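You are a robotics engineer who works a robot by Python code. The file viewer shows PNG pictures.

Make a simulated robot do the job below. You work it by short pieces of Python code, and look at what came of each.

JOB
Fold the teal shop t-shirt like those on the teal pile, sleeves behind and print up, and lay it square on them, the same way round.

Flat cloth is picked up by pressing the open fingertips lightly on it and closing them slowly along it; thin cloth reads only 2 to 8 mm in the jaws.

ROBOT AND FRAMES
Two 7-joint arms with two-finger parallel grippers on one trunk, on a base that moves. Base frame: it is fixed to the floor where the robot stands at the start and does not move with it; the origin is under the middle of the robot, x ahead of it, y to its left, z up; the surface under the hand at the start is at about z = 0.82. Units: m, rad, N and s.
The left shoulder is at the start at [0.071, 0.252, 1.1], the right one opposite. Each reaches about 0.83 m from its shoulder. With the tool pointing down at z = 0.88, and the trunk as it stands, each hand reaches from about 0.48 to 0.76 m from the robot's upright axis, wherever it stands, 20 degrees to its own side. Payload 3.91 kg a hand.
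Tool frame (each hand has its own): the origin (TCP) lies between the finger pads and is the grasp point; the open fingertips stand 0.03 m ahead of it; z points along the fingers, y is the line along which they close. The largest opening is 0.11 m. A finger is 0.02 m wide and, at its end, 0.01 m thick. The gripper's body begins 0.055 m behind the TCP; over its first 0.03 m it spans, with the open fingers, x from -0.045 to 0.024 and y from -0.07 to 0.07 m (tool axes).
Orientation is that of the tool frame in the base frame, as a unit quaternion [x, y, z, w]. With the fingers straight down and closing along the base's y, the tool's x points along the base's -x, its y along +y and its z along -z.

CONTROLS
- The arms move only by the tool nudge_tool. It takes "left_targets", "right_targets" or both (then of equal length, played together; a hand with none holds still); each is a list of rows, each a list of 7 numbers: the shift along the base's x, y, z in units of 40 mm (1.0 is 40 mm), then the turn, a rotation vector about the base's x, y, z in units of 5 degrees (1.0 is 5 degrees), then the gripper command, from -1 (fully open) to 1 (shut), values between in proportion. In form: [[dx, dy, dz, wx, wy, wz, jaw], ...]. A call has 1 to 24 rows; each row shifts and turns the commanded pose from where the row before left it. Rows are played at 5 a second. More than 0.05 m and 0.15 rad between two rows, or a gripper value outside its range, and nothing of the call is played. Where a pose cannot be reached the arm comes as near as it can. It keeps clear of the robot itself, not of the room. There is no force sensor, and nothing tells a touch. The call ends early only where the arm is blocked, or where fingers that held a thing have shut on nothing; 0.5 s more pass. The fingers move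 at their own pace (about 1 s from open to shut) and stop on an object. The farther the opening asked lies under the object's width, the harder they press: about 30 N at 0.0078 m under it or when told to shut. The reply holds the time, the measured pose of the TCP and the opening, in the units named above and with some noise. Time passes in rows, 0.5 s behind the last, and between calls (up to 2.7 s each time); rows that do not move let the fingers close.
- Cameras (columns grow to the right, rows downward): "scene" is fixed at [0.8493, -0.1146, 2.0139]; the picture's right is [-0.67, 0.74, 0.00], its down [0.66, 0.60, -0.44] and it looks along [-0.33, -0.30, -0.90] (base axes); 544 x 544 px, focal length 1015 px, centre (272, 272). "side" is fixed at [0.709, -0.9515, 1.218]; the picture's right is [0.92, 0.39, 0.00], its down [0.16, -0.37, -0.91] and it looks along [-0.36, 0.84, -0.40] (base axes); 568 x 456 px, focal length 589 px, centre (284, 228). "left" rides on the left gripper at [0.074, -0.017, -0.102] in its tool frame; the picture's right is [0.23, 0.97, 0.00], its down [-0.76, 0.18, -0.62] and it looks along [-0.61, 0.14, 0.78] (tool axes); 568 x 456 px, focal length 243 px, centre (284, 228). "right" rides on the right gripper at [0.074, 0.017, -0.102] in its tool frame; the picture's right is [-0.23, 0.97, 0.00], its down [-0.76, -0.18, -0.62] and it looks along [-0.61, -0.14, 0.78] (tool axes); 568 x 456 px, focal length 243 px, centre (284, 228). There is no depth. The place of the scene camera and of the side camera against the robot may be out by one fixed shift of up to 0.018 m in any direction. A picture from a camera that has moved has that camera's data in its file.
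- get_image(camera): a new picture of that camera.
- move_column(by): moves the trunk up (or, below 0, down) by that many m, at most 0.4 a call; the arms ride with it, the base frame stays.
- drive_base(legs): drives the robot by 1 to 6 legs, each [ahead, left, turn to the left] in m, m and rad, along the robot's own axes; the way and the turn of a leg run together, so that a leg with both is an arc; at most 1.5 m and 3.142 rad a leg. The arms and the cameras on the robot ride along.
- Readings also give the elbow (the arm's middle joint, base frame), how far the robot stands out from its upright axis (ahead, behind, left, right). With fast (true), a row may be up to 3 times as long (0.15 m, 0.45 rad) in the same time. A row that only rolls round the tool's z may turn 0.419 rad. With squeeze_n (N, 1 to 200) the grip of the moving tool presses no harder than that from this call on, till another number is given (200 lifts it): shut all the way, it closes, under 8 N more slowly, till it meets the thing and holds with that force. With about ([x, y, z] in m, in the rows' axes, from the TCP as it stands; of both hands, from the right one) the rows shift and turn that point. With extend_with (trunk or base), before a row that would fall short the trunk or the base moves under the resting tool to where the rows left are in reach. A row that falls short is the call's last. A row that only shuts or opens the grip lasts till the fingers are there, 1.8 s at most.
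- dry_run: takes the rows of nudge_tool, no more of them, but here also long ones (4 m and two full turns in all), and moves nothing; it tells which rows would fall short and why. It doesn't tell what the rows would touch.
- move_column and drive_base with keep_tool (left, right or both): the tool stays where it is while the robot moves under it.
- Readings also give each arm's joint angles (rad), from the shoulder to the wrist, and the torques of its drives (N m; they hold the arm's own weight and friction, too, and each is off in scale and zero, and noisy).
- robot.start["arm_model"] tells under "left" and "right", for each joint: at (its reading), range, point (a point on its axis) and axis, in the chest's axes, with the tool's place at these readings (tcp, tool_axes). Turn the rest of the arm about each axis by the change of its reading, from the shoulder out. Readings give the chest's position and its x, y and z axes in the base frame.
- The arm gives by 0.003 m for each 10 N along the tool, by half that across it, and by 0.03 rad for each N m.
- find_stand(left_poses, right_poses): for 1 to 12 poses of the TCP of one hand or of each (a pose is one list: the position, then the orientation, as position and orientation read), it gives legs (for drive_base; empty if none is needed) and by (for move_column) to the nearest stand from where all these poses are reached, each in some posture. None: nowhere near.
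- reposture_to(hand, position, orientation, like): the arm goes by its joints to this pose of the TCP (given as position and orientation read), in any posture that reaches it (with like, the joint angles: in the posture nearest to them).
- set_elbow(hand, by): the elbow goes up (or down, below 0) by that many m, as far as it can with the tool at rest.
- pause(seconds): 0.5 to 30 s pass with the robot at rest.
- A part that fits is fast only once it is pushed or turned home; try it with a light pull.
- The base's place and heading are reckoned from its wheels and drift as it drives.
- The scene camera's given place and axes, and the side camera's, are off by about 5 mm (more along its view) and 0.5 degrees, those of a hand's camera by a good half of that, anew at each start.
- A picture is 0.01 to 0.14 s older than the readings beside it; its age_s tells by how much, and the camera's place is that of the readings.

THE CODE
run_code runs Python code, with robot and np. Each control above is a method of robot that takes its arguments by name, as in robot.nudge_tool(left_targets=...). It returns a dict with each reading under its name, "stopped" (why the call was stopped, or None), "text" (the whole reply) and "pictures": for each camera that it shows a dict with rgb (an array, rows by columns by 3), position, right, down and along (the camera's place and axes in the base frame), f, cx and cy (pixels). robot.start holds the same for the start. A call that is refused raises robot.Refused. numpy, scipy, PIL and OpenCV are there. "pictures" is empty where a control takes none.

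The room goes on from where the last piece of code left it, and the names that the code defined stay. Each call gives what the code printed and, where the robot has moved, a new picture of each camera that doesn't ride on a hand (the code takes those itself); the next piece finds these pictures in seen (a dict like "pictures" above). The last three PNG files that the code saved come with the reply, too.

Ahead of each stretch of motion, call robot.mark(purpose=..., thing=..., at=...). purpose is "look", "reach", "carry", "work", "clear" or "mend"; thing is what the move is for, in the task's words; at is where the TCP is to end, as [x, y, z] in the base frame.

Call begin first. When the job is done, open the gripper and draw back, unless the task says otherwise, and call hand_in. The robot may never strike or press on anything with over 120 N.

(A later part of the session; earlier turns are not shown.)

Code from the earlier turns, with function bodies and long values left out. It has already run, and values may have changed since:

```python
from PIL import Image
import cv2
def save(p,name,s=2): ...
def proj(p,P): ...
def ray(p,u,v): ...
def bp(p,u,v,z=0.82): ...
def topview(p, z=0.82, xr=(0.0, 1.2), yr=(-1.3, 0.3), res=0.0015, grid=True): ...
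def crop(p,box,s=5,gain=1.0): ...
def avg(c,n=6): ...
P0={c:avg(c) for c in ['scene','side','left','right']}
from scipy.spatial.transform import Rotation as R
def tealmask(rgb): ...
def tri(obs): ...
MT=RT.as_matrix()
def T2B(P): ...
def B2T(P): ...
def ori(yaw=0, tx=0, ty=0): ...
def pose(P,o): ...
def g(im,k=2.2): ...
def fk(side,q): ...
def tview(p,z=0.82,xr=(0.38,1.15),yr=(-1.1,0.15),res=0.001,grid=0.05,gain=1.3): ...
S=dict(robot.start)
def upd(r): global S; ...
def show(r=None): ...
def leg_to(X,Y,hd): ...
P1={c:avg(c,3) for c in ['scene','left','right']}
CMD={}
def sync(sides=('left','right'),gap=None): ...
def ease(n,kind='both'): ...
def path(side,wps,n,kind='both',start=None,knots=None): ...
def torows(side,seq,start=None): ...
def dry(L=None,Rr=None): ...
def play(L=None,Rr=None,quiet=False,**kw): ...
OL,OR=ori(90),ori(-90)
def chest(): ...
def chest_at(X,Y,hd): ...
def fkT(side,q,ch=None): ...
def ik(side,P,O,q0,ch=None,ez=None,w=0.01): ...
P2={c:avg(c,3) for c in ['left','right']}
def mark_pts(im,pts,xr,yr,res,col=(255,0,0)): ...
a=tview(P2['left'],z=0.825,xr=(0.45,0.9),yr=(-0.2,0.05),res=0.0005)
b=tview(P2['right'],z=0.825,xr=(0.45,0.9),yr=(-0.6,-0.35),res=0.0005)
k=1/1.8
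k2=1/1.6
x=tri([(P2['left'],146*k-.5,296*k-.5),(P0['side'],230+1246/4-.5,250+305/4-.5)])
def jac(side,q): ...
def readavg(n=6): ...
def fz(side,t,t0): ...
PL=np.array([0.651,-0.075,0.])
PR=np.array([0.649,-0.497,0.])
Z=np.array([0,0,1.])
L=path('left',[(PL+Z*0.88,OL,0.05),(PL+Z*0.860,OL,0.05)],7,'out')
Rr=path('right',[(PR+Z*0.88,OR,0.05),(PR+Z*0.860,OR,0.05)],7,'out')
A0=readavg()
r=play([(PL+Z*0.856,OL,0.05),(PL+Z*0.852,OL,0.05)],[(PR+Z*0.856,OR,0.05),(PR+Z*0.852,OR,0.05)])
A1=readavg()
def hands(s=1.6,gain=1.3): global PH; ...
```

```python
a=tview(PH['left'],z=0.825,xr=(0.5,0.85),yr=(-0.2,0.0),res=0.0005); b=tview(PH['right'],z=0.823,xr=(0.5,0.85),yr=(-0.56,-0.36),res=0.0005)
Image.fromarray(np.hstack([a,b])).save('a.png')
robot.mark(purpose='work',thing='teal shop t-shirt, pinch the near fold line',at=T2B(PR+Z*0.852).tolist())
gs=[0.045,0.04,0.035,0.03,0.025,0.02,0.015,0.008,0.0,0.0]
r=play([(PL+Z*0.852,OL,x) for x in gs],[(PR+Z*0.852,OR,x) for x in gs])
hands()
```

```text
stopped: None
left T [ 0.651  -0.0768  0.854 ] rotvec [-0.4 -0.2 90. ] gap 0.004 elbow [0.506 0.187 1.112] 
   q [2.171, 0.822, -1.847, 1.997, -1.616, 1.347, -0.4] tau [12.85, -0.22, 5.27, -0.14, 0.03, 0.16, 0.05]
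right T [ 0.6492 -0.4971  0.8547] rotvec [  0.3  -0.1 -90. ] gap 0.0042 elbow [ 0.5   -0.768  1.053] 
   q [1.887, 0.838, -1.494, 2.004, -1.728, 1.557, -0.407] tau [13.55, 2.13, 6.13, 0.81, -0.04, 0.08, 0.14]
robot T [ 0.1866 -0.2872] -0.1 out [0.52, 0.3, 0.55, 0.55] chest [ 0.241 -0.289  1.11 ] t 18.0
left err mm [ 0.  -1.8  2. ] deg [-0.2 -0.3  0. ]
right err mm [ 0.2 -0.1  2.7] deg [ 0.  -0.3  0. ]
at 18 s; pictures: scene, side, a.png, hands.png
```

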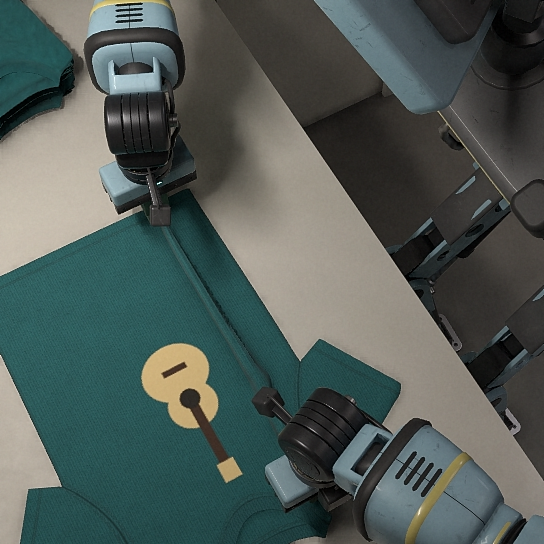

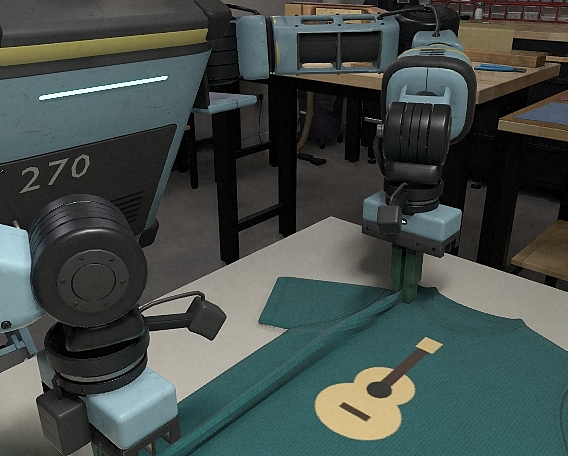

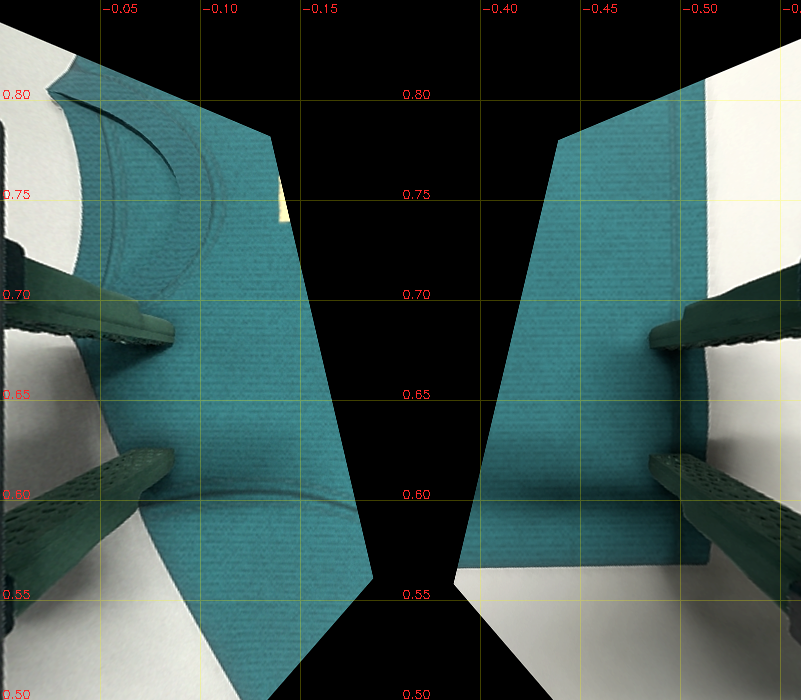

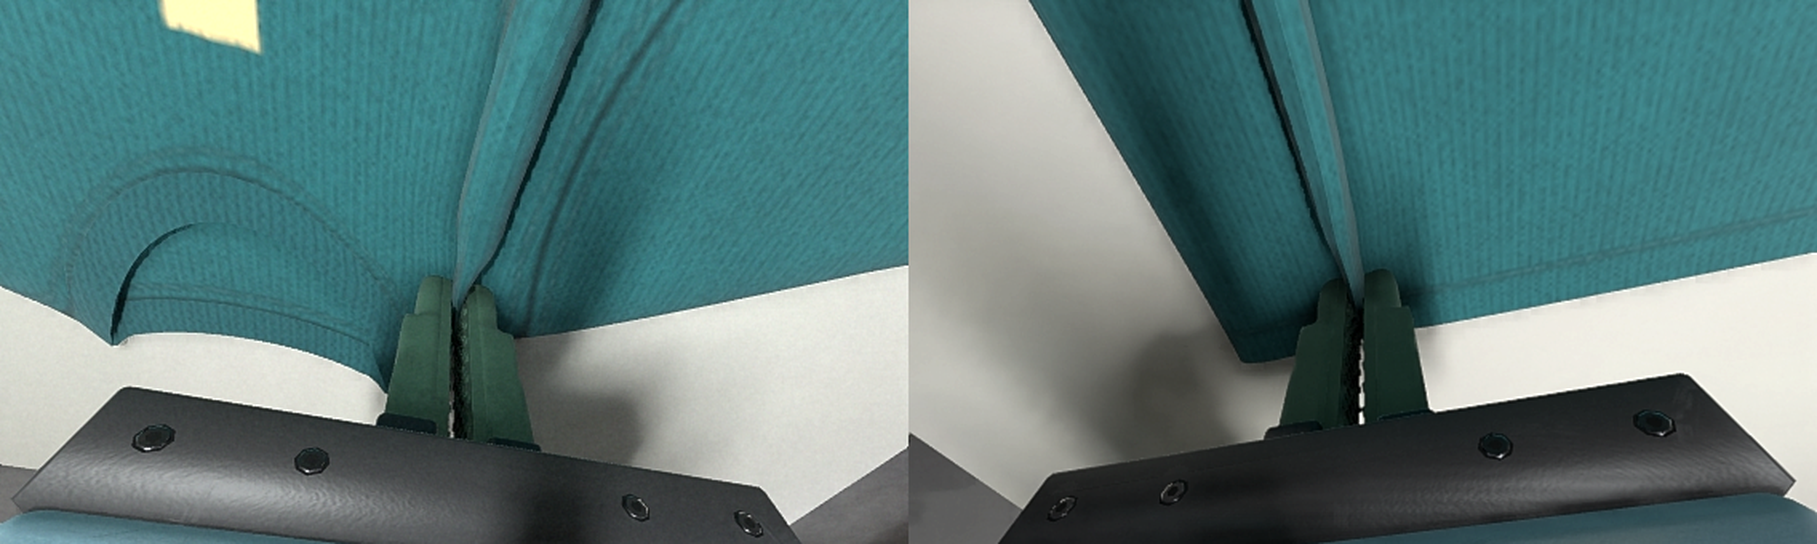

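```python
def both(wps,n,yl,yr,kind='both',ol=None,orr=None):
    # wps: (X,z,gap)
    L=path('left',[([w[0]+0.002,yl,w[1]],ol,w[2]) for w in wps],n,kind); Rr=path('right',[([w[0],yr,w[1]],orr,w[2]) for w in wps],n,kind); return L,Rr
robot.mark(purpose='work',thing='teal shop t-shirt, fold the near side behind',at=T2B([0.775,-0.498,1.035]).tolist())
L,Rr=both([(0.662,0.905,0),(0.71,0.985,0),(0.775,1.035,0)],14,-0.074,-0.498)
dry(L,Rr)
r=play(L,Rr); hands()
```

```text
left_targets 14 max step 0.023 max turn 0.0
right_targets 14 max step 0.023 max turn 0.0
every row is in reach
stopped: None
left T [ 0.7768 -0.0754  1.0348] rotvec [-0.1 -0.1 89.9] gap 0.004 elbow [0.54  0.12  1.188] 
   q [2.405, 0.576, -1.702, 1.368, -1.323, 1.663, -0.787] tau [19.23, -0.26, 7.73, -1.75, -0.18, 0.17, -0.01]
right T [ 0.7748 -0.4983  1.0349] rotvec [ -0.1  -0.1 -89.9] gap 0.0042 elbow [ 0.55  -0.697  1.152] 
   q [2.253, 0.576, -1.449, 1.381, -1.477, 1.805, -0.747] tau [19.78, 0.38, 7.63, -0.28, -0.13, -0.01, 0.14]
robot T [ 0.1866 -0.2872] -0.1 out [0.65, 0.3, 0.48, 0.48] chest [ 0.242 -0.289  1.11 ] t 21.3
left err mm [-0.2 -1.4 -0.2] deg [-0.  -0.2 -0.1]
right err mm [-0.2 -0.3 -0.1] deg [-0.2  0.   0.1]
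at 22 s; pictures: scene, side, hands.png
```

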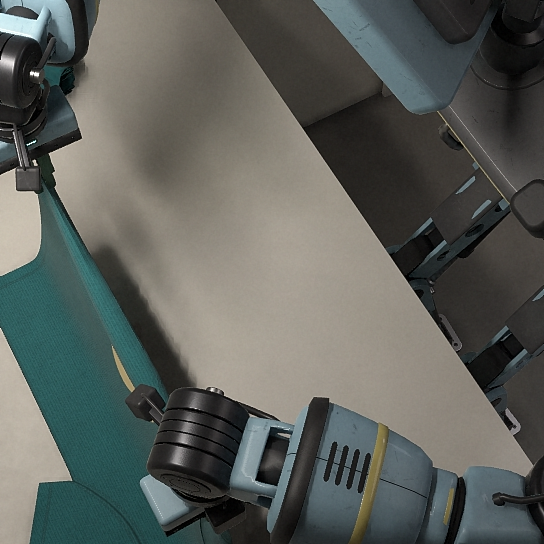

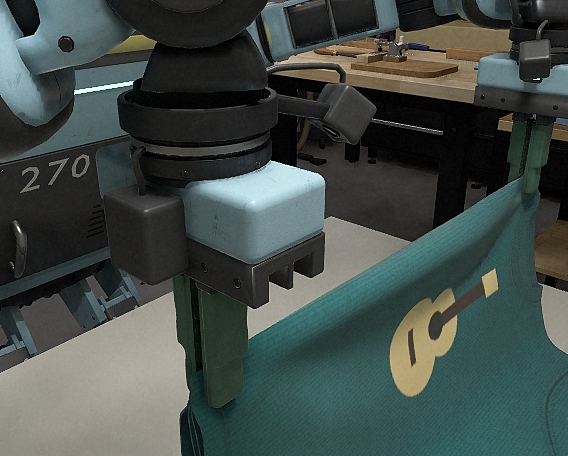

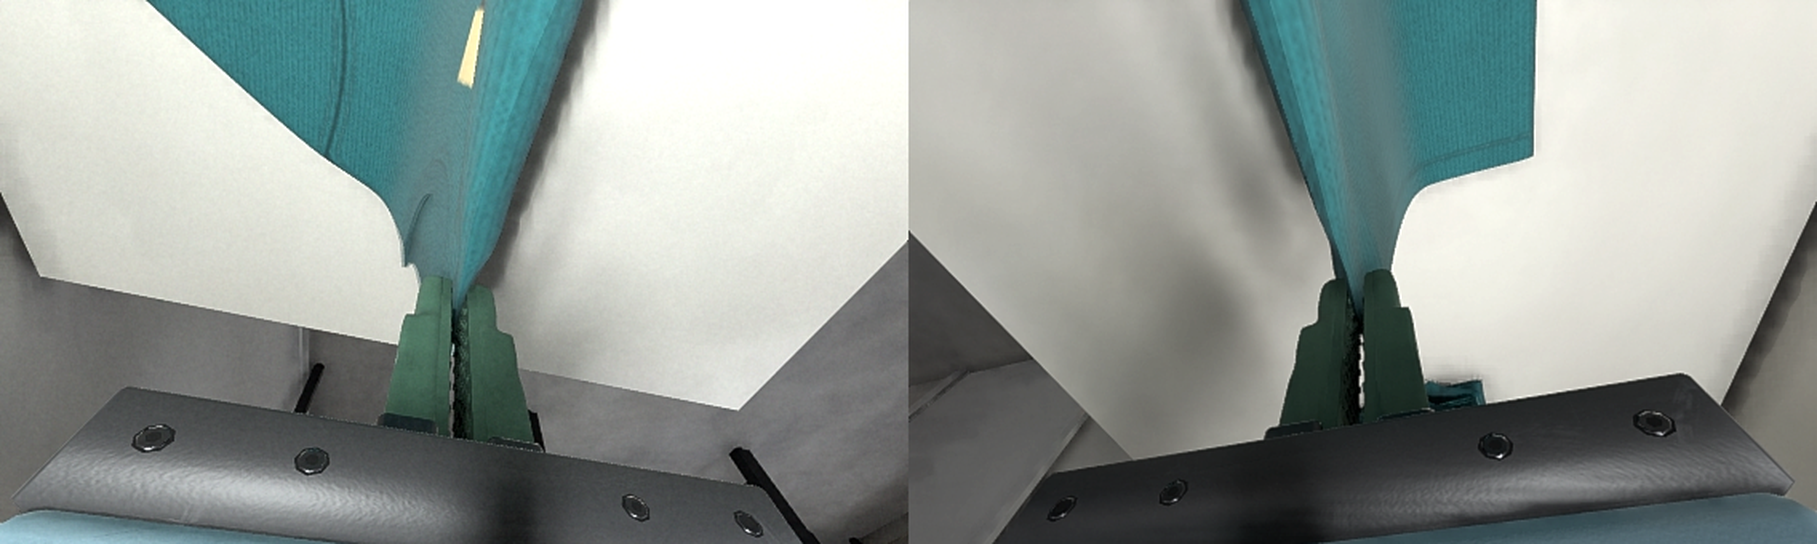

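```python
def zt(O): return MT.T@O.as_matrix()[:,2]
def tip2tcp(seq): return [(p-0.03*zt(o),o,g_) for p,o,g_ in seq]
def tipstart(side): p,o,g_=CMD[side]; return (p+0.03*zt(o),o,g_)
def tpath(side,wps,n,kind='both',start=None,knots=None): return tip2tcp(path(side,wps,n,kind,start=start or tipstart(side),knots=knots))
def both2(wps,n,yl,yr,kind='both',dxl=0.002):
    # wps: (tipX,tipz,tilt about Y,gap)
    L=tpath('left',[([w[0]+dxl,yl,w[1]],ori(90,0,w[2]),w[3]) for w in wps],n,kind); Rr=tpath('right',[([w[0],yr,w[1]],ori(-90,0,w[2]),w[3]) for w in wps],n,kind); return L,Rr
print(zt(ori(90,0,-35)))
for tilt,xe in[(-45,0.615),(-35,0.615),(-25,0.615)]:
    L,Rr=both2([(0.768,0.975,0,0),(0.70,0.912,tilt*0.3,0),(0.645,0.858,tilt*0.8,0),(xe,0.835,tilt,0)],20,-0.074,-0.498)
    o=ori(90,0,tilt); L.append((L[-1][0]-0.04*zt(o)+[0,0,0.01],o,0.02)); o=ori(-90,0,tilt); Rr.append((Rr[-1][0]-0.04*zt(o)+[0,0,0.01],o,0.02))
    dry(L,Rr)
```

```text
[ 5.73576436e-01 -6.54387731e-18 -8.19152044e-01]
left_targets 21 max step 0.048 max turn 0.08
right_targets 21 max step 0.048 max turn 0.08
left hand would fall short: row 17, 18, 19, 20, 21 (row 17: joint 4 at its end (1 is at the shoulder); short by 0.005 m and 0.017 rad; the last pose is in reach with the trunk moved by 0.1 m; with extend_with the robot looks for a place from which the rows are in reach)
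right hand would fall short: row 17, 18, 19, 20, 21 (row 17: joint 4 at its end (1 is at the shoulder); short by 0.008 m and 0.035 rad; the last pose is in reach with the trunk moved by 0.1 m; with extend_with the robot looks for a place from which the rows are in reach)
left_targets 21 max step 0.049 max turn 0.063
right_targets 21 max step 0.049 max turn 0.063
left hand would fall short: row 20, 21 (row 20: joint 4 at its end (1 is at the shoulder); short by 0.006 m and 0.017 rad; the last pose is in reach with the trunk moved by 0.1 m; with extend_with the robot looks for a place from which the rows are in reach)
right hand would fall short: row 19, 20, 21 (row 19: joint 4 at its end (1 is at the shoulder); short by 0.003 m and 0.0 rad; the last pose is in reach with the trunk moved by 0.1 m; with extend_with the robot looks for a place from which the rows are in reach)
left_targets 21 max step 0.049 max turn 0.045
right_targets 21 max step 0.049 max turn 0.045
left hand would fall short: row 21 (row 21: joint 4 at its end (1 is at the shoulder); short by 0.007 m and 0.0 rad; the last pose is in reach with the trunk moved by 0.05 m; with extend_with the robot looks for a place from which the rows are in reach)
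right hand would fall short: row 21 (row 21: joint 4 at its end (1 is at the shoulder); short by 0.013 m and 0.0 rad; the last pose is in reach with the trunk moved by 0.05 m; with extend_with the robot looks for a place from which the rows are in reach)
at 23 s; pictures: scene, side
```

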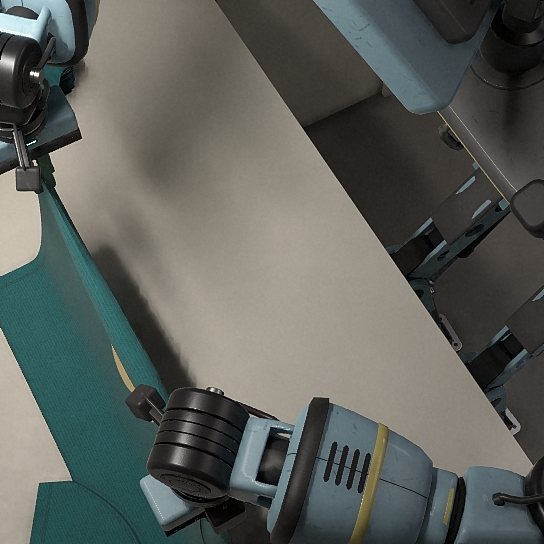

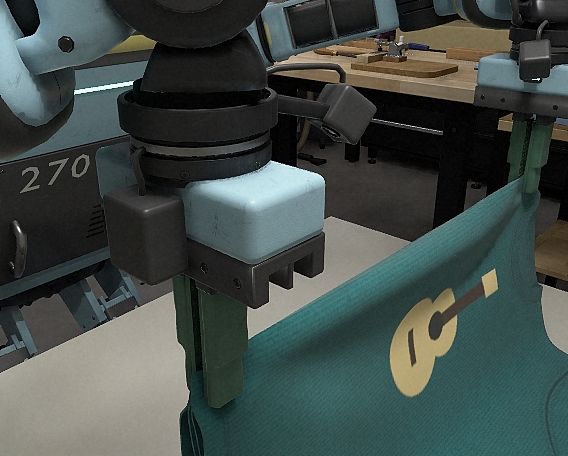

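```python
L,Rr=both2([(0.775,0.988,0,0),(0.70,0.915,-8,0),(0.65,0.862,-20,0),(0.625,0.833,-25,0)],20,-0.074,-0.498)
d=dry(L,Rr)
if 'every row' in d['text']:
    robot.mark(purpose='work',thing='teal shop t-shirt, fold the near side behind',at=T2B(Rr[-1][0]).tolist())
    r=play(L,Rr); hands()
```

```text
left_targets 20 max step 0.018 max turn 0.045
right_targets 20 max step 0.018 max turn 0.045
every row is in reach
stopped: None
left T [ 0.6149 -0.0751  0.86  ] rotvec [-19.8 -19.5  88.4] gap 0.0038 elbow [0.473 0.218 1.108] 
   q [2.178, 0.955, -1.936, 2.407, -2.206, 1.311, 0.003] tau [11.66, -0.23, 7.18, 1.07, -0.43, 0.18, 0.05]
right T [ 0.6126 -0.4979  0.8602] rotvec [ 19.4 -19.4 -88.5] gap 0.0042 elbow [ 0.47  -0.798  1.062] 
   q [1.923, 0.97, -1.651, 2.414, -2.229, 1.456, -0.073] tau [13.13, 0.84, 6.48, 1.38, -0.32, 0.04, 0.05]
robot T [ 0.1866 -0.2872] -0.1 out [0.46, 0.3, 0.58, 0.58] chest [ 0.242 -0.289  1.11 ] t 27.3
left err mm [ 0.6 -1.1 -0.2] deg [-0.2  0.  -0. ]
right err mm [0.2 0.1 0. ] deg [0.1 0.2 0. ]
at 27 s; pictures: scene, side, hands.png
```

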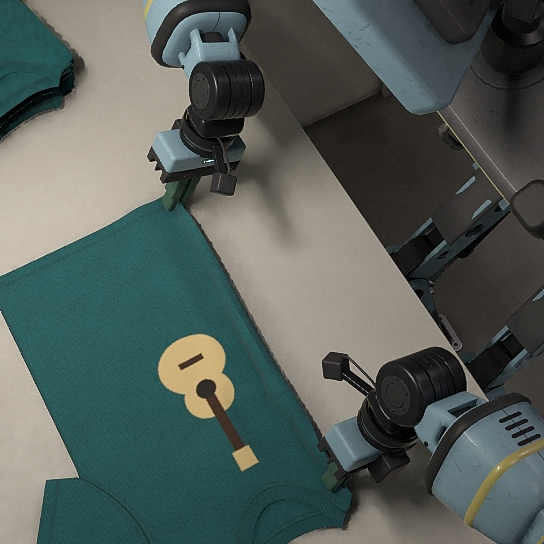

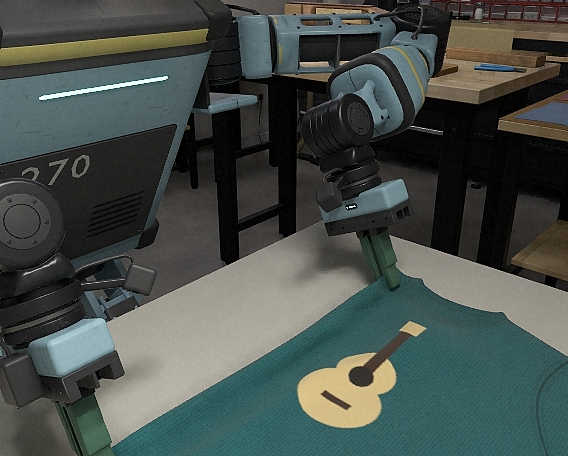

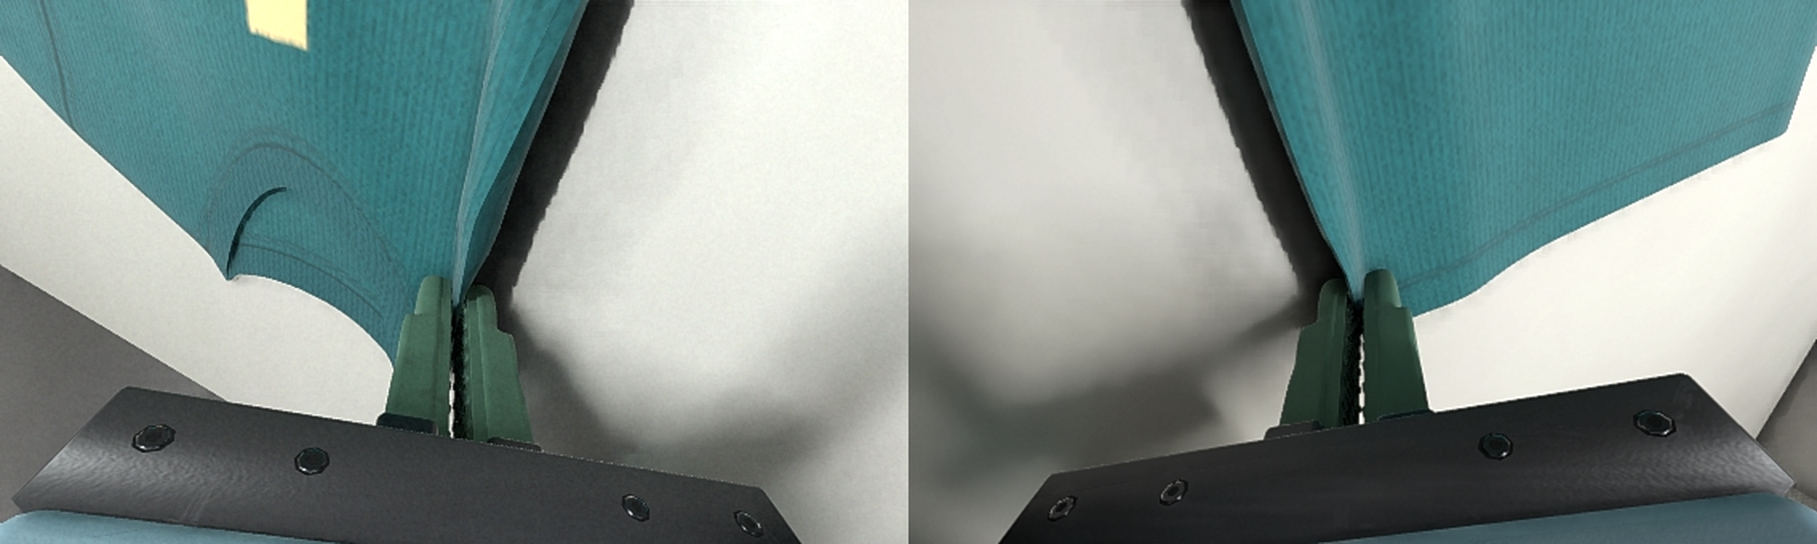

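```python
def seq2(rows,yl,yr,dxl=0.002):
    L=tip2tcp([(np.array([w[0]+dxl,yl,w[1]]),ori(90,0,w[2]),w[3]) for w in rows]); Rr=tip2tcp([(np.array([w[0],yr,w[1]]),ori(-90,0,w[2]),w[3]) for w in rows]); return L,Rr
rows=[(0.624,0.834,-25,0.014),(0.622,0.836,-24,0.022),(0.618,0.838,-22,0.028),(0.611,0.842,-19,0.032),(0.603,0.848,-15,0.036),(0.598,0.857,-12,0.04),(0.598,0.87,-10,0.045),(0.604,0.885,-8,0.05),(0.618,0.898,-6,0.05),(0.64,0.908,-4,0.05),(0.667,0.914,-2,0.05),(0.697,0.916,0,0.05),(0.727,0.915,0,0.05),(0.754,0.911,0,0.05),(0.776,0.906,0,0.05),(0.79,0.901,0,0.05),(0.797,0.898,0,0.05)]
L,Rr=seq2(rows,-0.074,-0.498)
d=dry(L,Rr)
if 'every row' in d['text']:
    robot.mark(purpose='clear',thing='teal shop t-shirt, near fold',at=T2B(Rr[6][0]).tolist())
    r=play(L[:7],Rr[:7],quiet=True); print(r['stopped'])
    robot.mark(purpose='reach',thing='teal shop t-shirt, far fold line',at=T2B(Rr[-1][0]).tolist())
    r=play(L[7:],Rr[7:]); hands()
    sc=avg('scene',2)
    Image.fromarray(tview(sc,z=0.826,xr=(0.5,1.05),yr=(-0.6,0.05),res=0.0008)).save('a.png')
    a=tview(PH['left'],z=0.827,xr=(0.55,1.05),yr=(-0.22,0.03),res=0.0006); b=tview(PH['right'],z=0.824,xr=(0.55,1.05),yr=(-0.6,-0.35),res=0.0006)
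    Image.fromarray(np.hstack([a,b])).save('b.png')
```

```text
left_targets 17 max step 0.031 max turn 0.07
right_targets 17 max step 0.031 max turn 0.07
every row is in reach
None
stopped: None
left T [ 0.7995 -0.0751  0.9277] rotvec [-0.1 -0.  89.8] gap 0.0496 elbow [0.554 0.112 1.139] 
   q [2.239, 0.55, -1.768, 1.321, -1.419, 1.485, -0.824] tau [19.9, -0.48, 7.53, 0.14, -0.15, -0.05, 0.01]
right T [ 0.7974 -0.4979  0.9274] rotvec [ -0.    0.1 -89.8] gap 0.0502 elbow [ 0.558 -0.691  1.102] 
   q [2.089, 0.56, -1.517, 1.333, -1.581, 1.623, -0.798] tau [20.27, 0.56, 7.62, 0.5, -0.03, -0.15, 0.14]
robot T [ 0.1866 -0.2872] -0.1 out [0.67, 0.3, 0.48, 0.48] chest [ 0.241 -0.289  1.11 ] t 31.8
left err mm [ 0.5 -1.1 -0.3] deg [-0.1 -0.1 -0.2]
right err mm [ 0.4  0.1 -0.6] deg [0.1 0.1 0.2]
at 32 s; pictures: scene, side, hands.png, a.png, b.png
```

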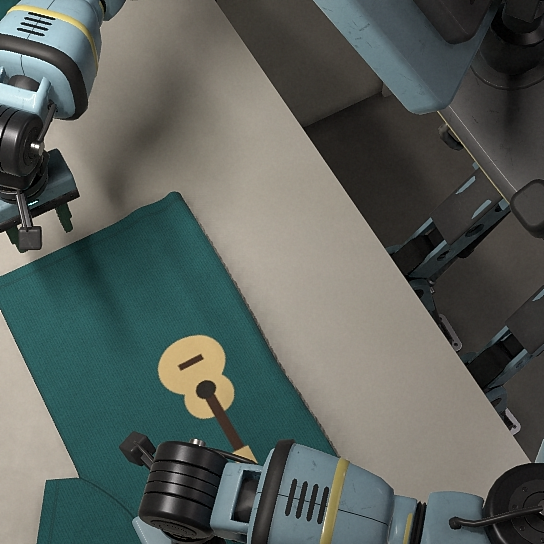

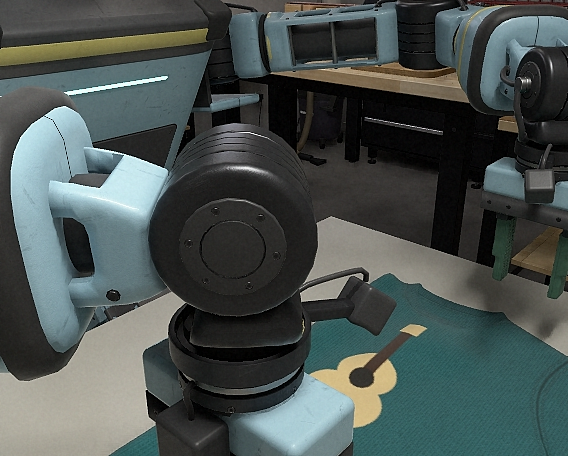

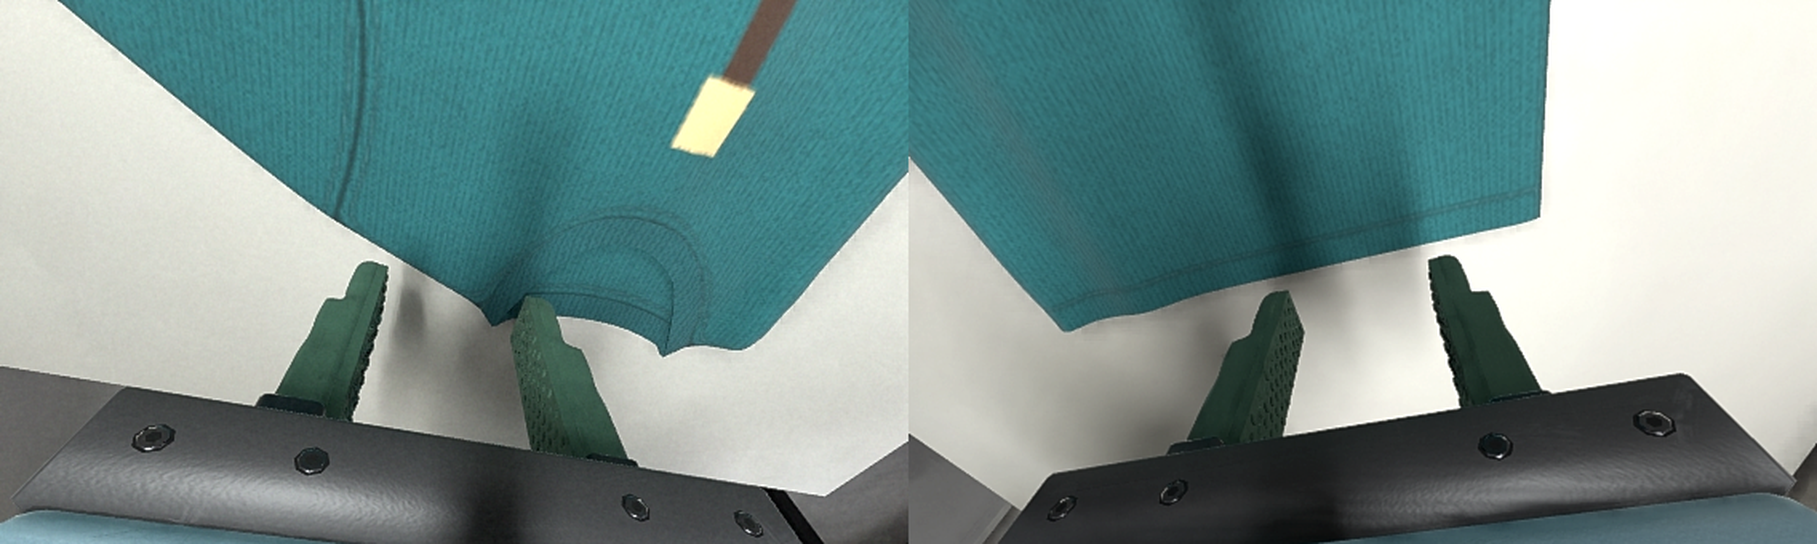

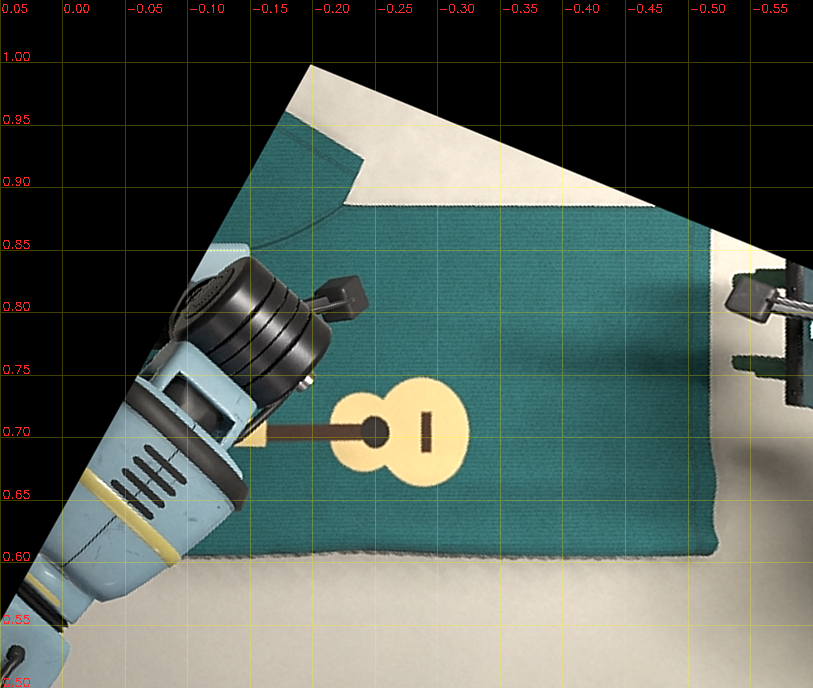

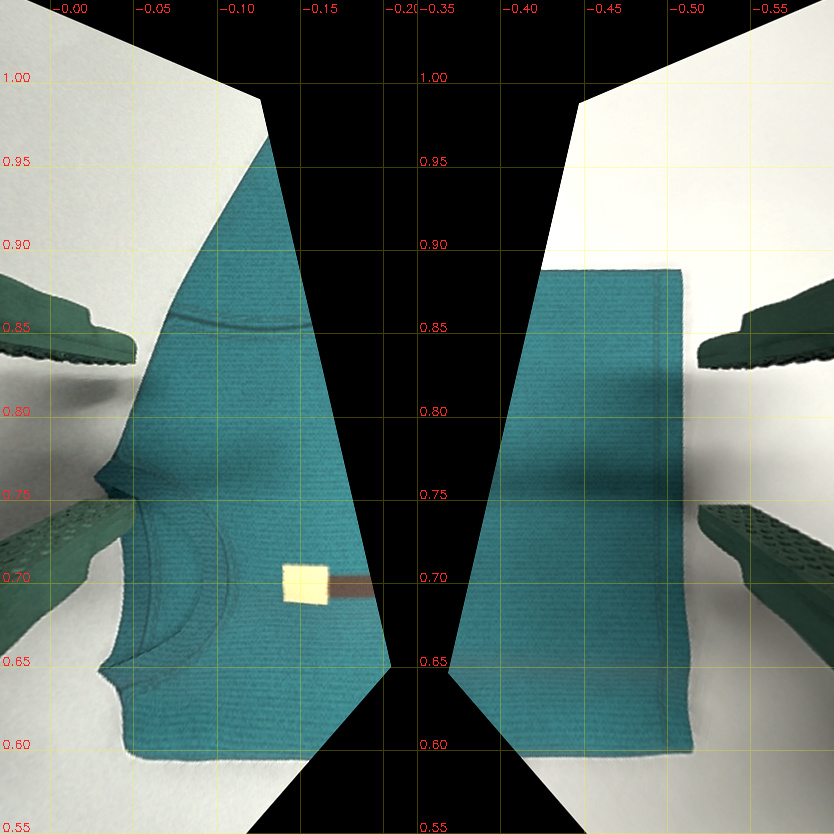

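```python
PL=np.array([0.806,-0.075,0.]);PR=np.array([0.805,-0.493,0.])
robot.mark(purpose='reach',thing='teal shop t-shirt, far fold line',at=T2B(PR+Z*0.852).tolist())
L=path('left',[(PL+Z*0.88,OL,0.05),(PL+Z*0.852,OL,0.05)],9,'out'); Rr=path('right',[(PR+Z*0.88,OR,0.05),(PR+Z*0.852,OR,0.05)],9,'out')
r=play(L,Rr)
ez=[S[s+'_position'][2]-0.852 for s in('left','right')]; print(ez)
if min(ez)>0.001 and max(ez)<0.005:
    robot.mark(purpose='work',thing='teal shop t-shirt, pinch the far fold line',at=T2B(PR+Z*0.852).tolist())
    r=play([(PL+Z*0.852,OL,x) for x in gs],[(PR+Z*0.852,OR,x) for x in gs])
hands()
```

```text
stopped: None
left T [ 0.8067 -0.0759  0.8546] rotvec [-0.4 -0.2 89.9] gap 0.0496 elbow [0.562 0.103 1.101] 
   q [2.114, 0.52, -1.794, 1.262, -1.487, 1.372, -0.843] tau [17.71, -1.21, 6.39, -0.2, 0.13, -0.04, 0.03]
right T [ 0.8057 -0.4934  0.8543] rotvec [  0.3   0.  -89.8] gap 0.0502 elbow [ 0.562 -0.68   1.066] 
   q [1.976, 0.522, -1.55, 1.267, -1.653, 1.503, -0.826] tau [17.16, -0.3, 5.83, 0.34, 0.13, -0.21, 0.05]
robot T [ 0.1866 -0.2872] -0.1 out [0.68, 0.3, 0.47, 0.46] chest [ 0.241 -0.289  1.11 ] t 33.8
left err mm [ 0.7 -0.9  2.6] deg [-0.2 -0.3 -0.1]
right err mm [ 0.7 -0.4  2.3] deg [ 0.1 -0.2  0.2]
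[0.0026000000000000467, 0.0022999999999999687]
stopped: None
left T [ 0.8066 -0.0764  0.8546] rotvec [-0.5 -0.1 89.8] gap 0.004 elbow [0.562 0.103 1.101] 
   q [2.114, 0.52, -1.792, 1.264, -1.489, 1.372, -0.843] tau [17.23, 0.24, 6.4, -0.42, -0.19, 0.08, -0.08]
right T [ 0.8053 -0.4927  0.8545] rotvec [  0.3  -0.3 -90.1] gap 0.004 elbow [ 0.562 -0.68   1.066] 
   q [1.976, 0.522, -1.552, 1.274, -1.658, 1.503, -0.815] tau [17.52, 0.36, 5.52, 0.48, 0.14, -0.13, 0.13]
robot T [ 0.1866 -0.2872] -0.1 out [0.67, 0.3, 0.47, 0.46] chest [ 0.241 -0.29   1.11 ] t 37.6
left err mm [ 0.6 -1.4  2.6] deg [-0.4 -0.3 -0.2]
right err mm [0.3 0.3 2.5] deg [-0.1 -0.4 -0.1]
at 38 s; pictures: scene, side, hands.png
```

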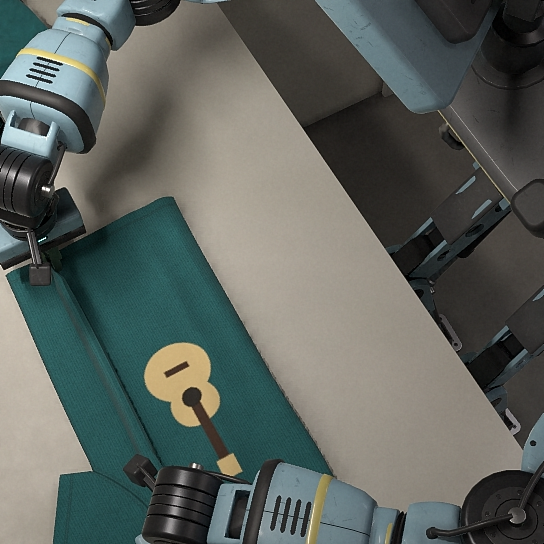

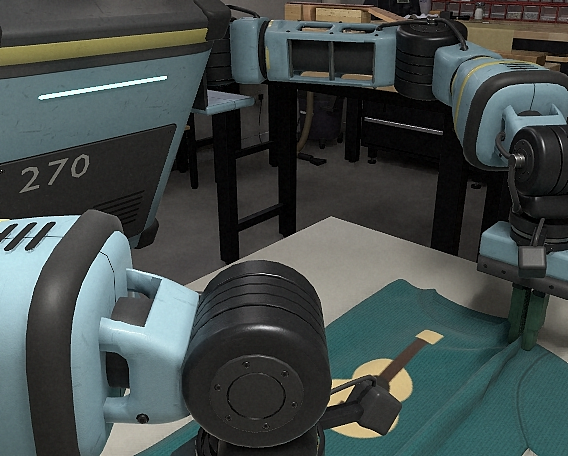

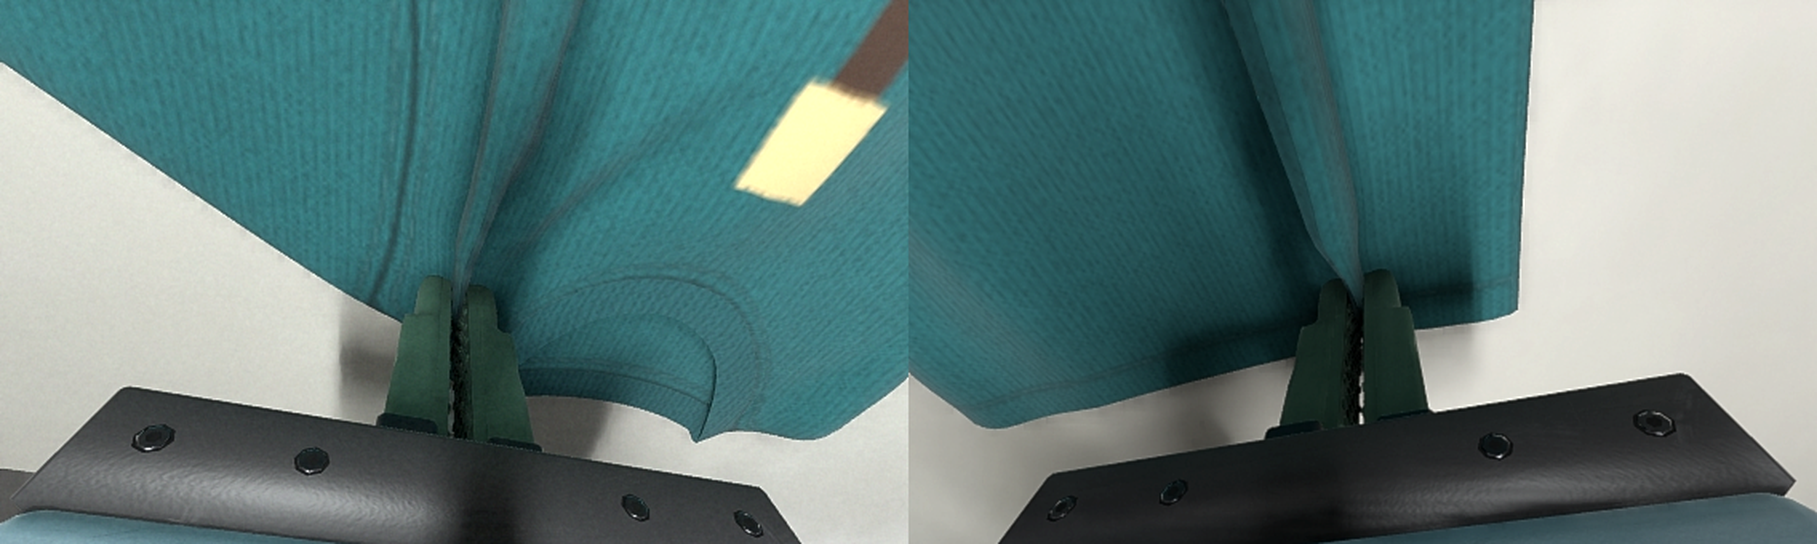

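```python
sc=avg('scene',2)
Image.fromarray(tview(sc,z=0.826,xr=(0.5,1.05),yr=(-0.6,0.05),res=0.0008)).save('a.png')
L,Rr=both2([(0.787,0.878,0,0),(0.746,0.938,0,0),(0.69,0.986,0,0),(0.615,1.002,0,0)],18,-0.074,-0.494,dxl=0.001)
d=dry(L,Rr)
if 'every row' in d['text']:
    robot.mark(purpose='work',thing='teal shop t-shirt, fold the far side behind',at=T2B(Rr[-1][0]).tolist())
    r=play(L,Rr); hands()
    sc=avg('scene',2)
    Image.fromarray(tview(sc,z=0.824,xr=(0.5,1.05),yr=(-0.6,0.05),res=0.0008)).save('b.png')
```

```text
left_targets 18 max step 0.022 max turn 0.0
right_targets 18 max step 0.022 max turn 0.0
every row is in reach
stopped: None
left T [ 0.6162 -0.075   1.0324] rotvec [ 0.1  0.  89.8] gap 0.004 elbow [0.477 0.198 1.194] 
   q [2.513, 0.869, -1.682, 2.063, -1.23, 1.632, -0.387] tau [14.19, -1.76, 7.77, -1.69, 0.05, 0.15, 0.01]
right T [ 0.6153 -0.4941  1.0323] rotvec [ -0.1  -0.1 -90.1] gap 0.004 elbow [ 0.498 -0.77   1.149] 
   q [2.274, 0.843, -1.393, 2.068, -1.309, 1.787, -0.305] tau [14.57, -1.17, 7.44, -2.08, 0.1, 0.1, 0.07]
robot T [ 0.1866 -0.2872] -0.1 out [0.49, 0.3, 0.55, 0.55] chest [ 0.241 -0.289  1.11 ] t 41.6
left err mm [ 0.2 -1.   0.4] deg [ 0.1  0.1 -0.2]
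right err mm [ 0.3 -0.1  0.3] deg [-0.2  0.  -0.1]
at 42 s; pictures: scene, side, a.png, hands.png, b.png
```

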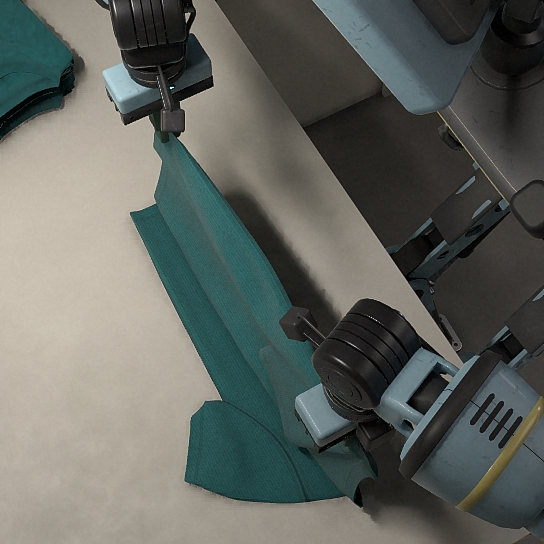

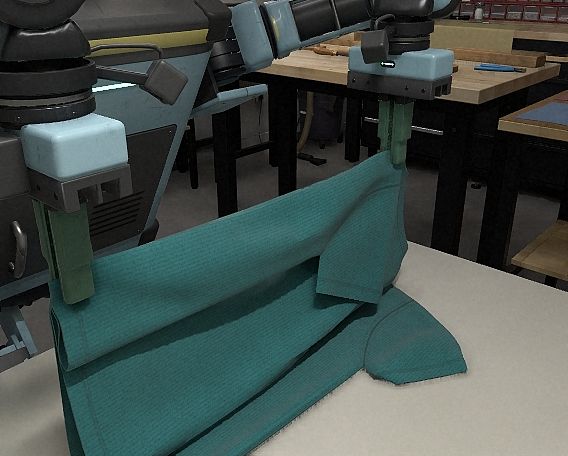

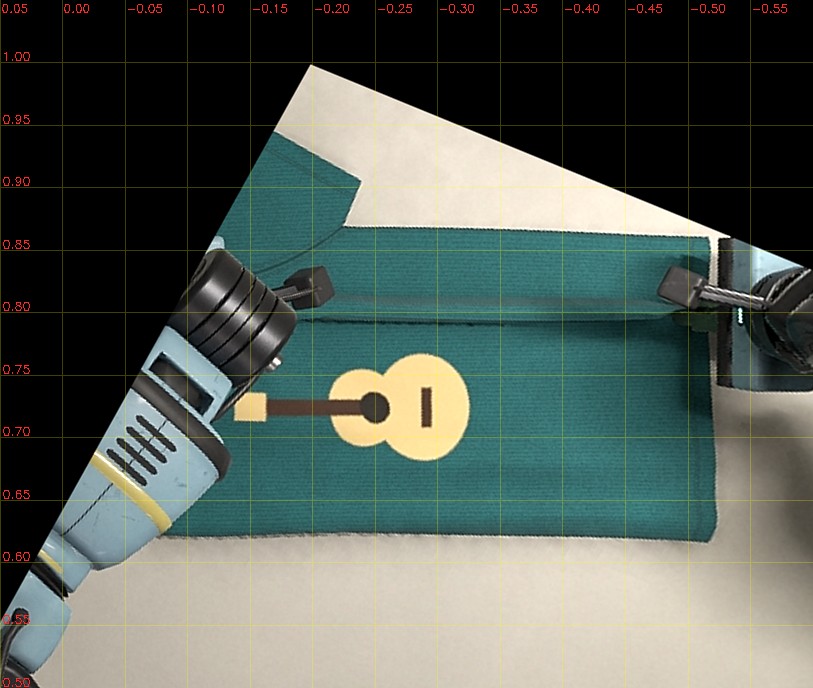

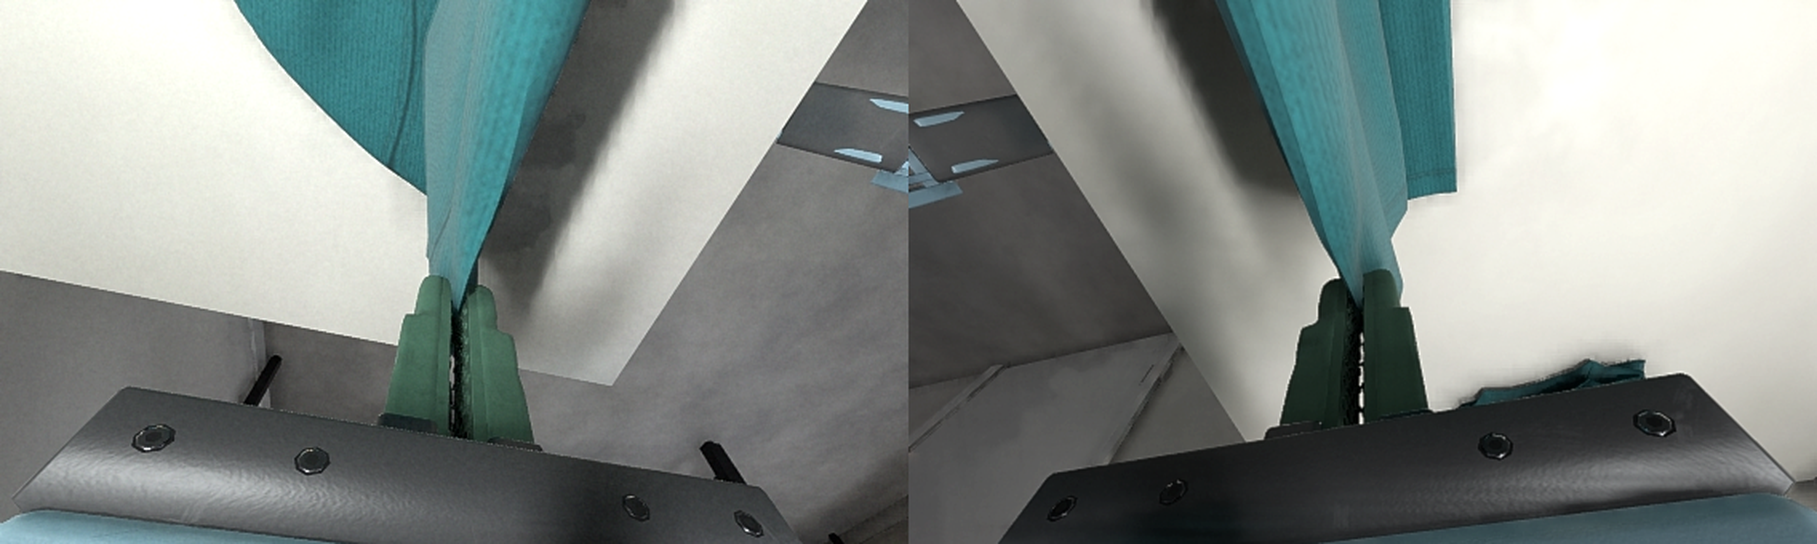

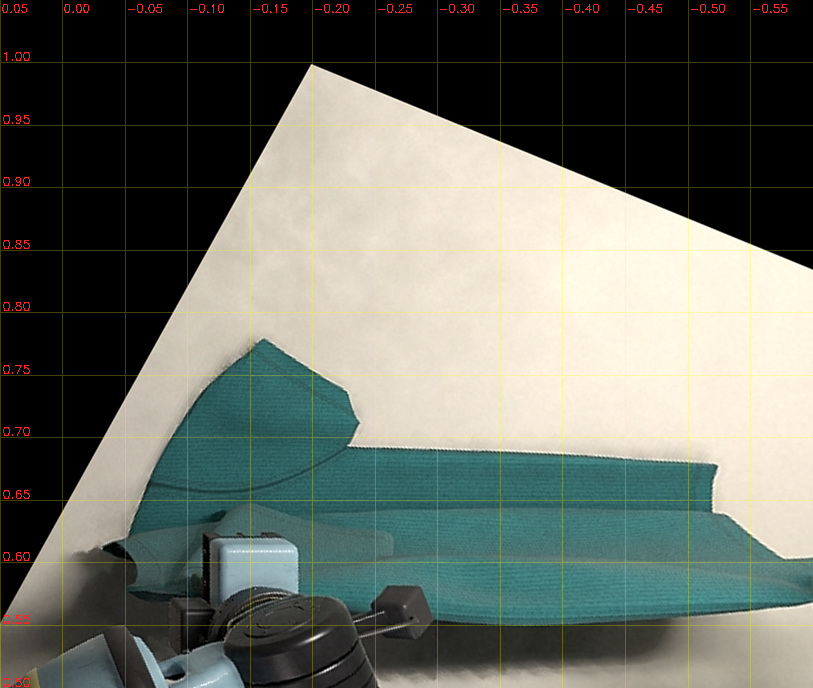

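```python
show()
print({s:(CMD[s][0].round(4),CMD[s][2]) for s in CMD})
sc=avg('scene',2); sd=avg('side',2)
for n,a_,b_ in [('sleeve tip',(288,440),(378,303)),('cuff low',(260,347),(316,292)),('near tip',(185,481),(467,372))]:
    x=tri([(sc,*a_),(sd,*b_)]); print(n,B2T(x[0]).round(3),x[1])
def both3(wps,n,yl,yr,kind='both'):
    # wps: (tipX left, tipX right, tipz, tilt, gap)
    L=tpath('left',[([w[0],yl,w[2]],ori(90,0,w[3]),w[4]) for w in wps],n,kind); Rr=tpath('right',[([w[1],yr,w[2]],ori(-90,0,w[3]),w[4]) for w in wps],n,kind); return L,Rr
L,Rr=both3([(0.62,0.618,0.982,0,0),(0.70,0.695,0.912,8,0),(0.755,0.747,0.862,20,0),(0.783,0.774,0.835,25,0)],20,-0.074,-0.494)
d=dry(L,Rr)
```

```text
left T [ 0.6162 -0.075   1.0324] rotvec [ 0.1  0.  89.8] gap 0.004 elbow [0.477 0.198 1.194] 
   q [2.513, 0.869, -1.682, 2.063, -1.23, 1.632, -0.387] tau [14.19, -1.76, 7.77, -1.69, 0.05, 0.15, 0.01]
right T [ 0.6153 -0.4941  1.0323] rotvec [ -0.1  -0.1 -90.1] gap 0.004 elbow [ 0.498 -0.77   1.149] 
   q [2.274, 0.843, -1.393, 2.068, -1.309, 1.787, -0.305] tau [14.57, -1.17, 7.44, -2.08, 0.1, 0.1, 0.07]
robot T [ 0.1866 -0.2872] -0.1 out [0.49, 0.3, 0.55, 0.55] chest [ 0.241 -0.289  1.11 ] t 41.6
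{'left': (array([ 0.616, -0.074,  1.032]), 0.0), 'right': (array([ 0.615, -0.494,  1.032]), 0.0)}
sleeve tip [ 0.651 -0.138  0.846] [array([-0.1,  0.2]), array([-0.2, -0.1])]
cuff low [ 0.633 -0.239  0.898] [array([-0.5,  0.8]), array([-1. , -0.4])]
near tip [ 0.78  -0.16   0.822] [array([-0.5,  0.6]), array([-0.8, -0.3])]
left_targets 20 max step 0.018 max turn 0.045
right_targets 20 max step 0.018 max turn 0.046
every row is in reach
at 42 s; pictures: scene, side
```

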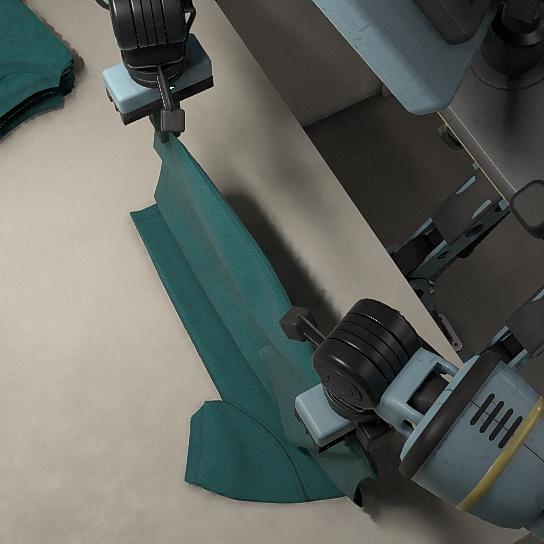

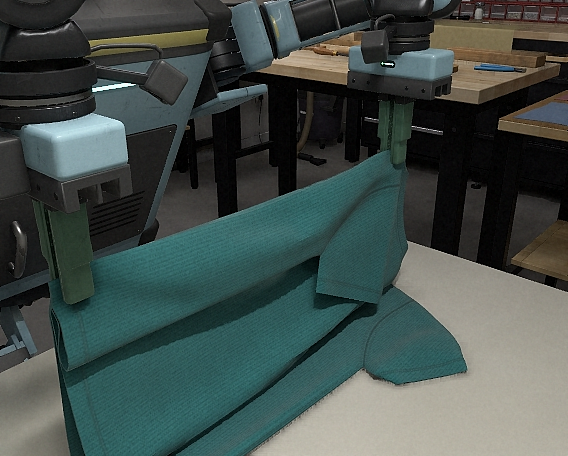

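```python
L,Rr=both3([(0.60,0.599,0.997,0,0),(0.592,0.591,0.983,0,0)],5,-0.074,-0.494)
d=dry(L,Rr)
if 'every row' in d['text']:
    robot.mark(purpose='work',thing='teal shop t-shirt, fold the far side behind',at=T2B([0.787,-0.494,0.862]).tolist())
    r=play(L,Rr); hands()
    sc=avg('scene',2); sd=avg('side',2)
    Image.fromarray(tview(sc,z=0.826,xr=(0.5,0.85),yr=(-0.6,0.05),res=0.0006,gain=1.7)).save('a.png')
    crop(sd,(230,130,500,420),3,1.8).save('b.png')
```

```text
left_targets 5 max step 0.008 max turn 0.0
right_targets 5 max step 0.008 max turn 0.0
every row is in reach
stopped: None
left T [ 0.5927 -0.0746  1.0128] rotvec [ 0.3  0.  89.8] gap 0.004 elbow [0.469 0.207 1.185] 
   q [2.489, 0.909, -1.686, 2.171, -1.255, 1.602, -0.325] tau [13.55, -2.21, 7.07, -2.3, -0.02, 0.04, -0.06]
right T [ 0.5917 -0.4939  1.0125] rotvec [ -0.1  -0.1 -90.1] gap 0.004 elbow [ 0.491 -0.779  1.14 ] 
   q [2.239, 0.881, -1.395, 2.176, -1.323, 1.756, -0.243] tau [13.94, -0.21, 6.81, -1.5, 0.03, -0.02, 0.08]
robot T [ 0.1866 -0.2872] -0.1 out [0.46, 0.3, 0.56, 0.56] chest [ 0.242 -0.289  1.11 ] t 43.8
left err mm [ 0.7 -0.6 -0.2] deg [ 0.2  0.1 -0.2]
right err mm [ 0.7  0.1 -0.5] deg [-0.2  0.  -0.1]
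at 45 s; pictures: scene, side, hands.png, a.png, b.png
```

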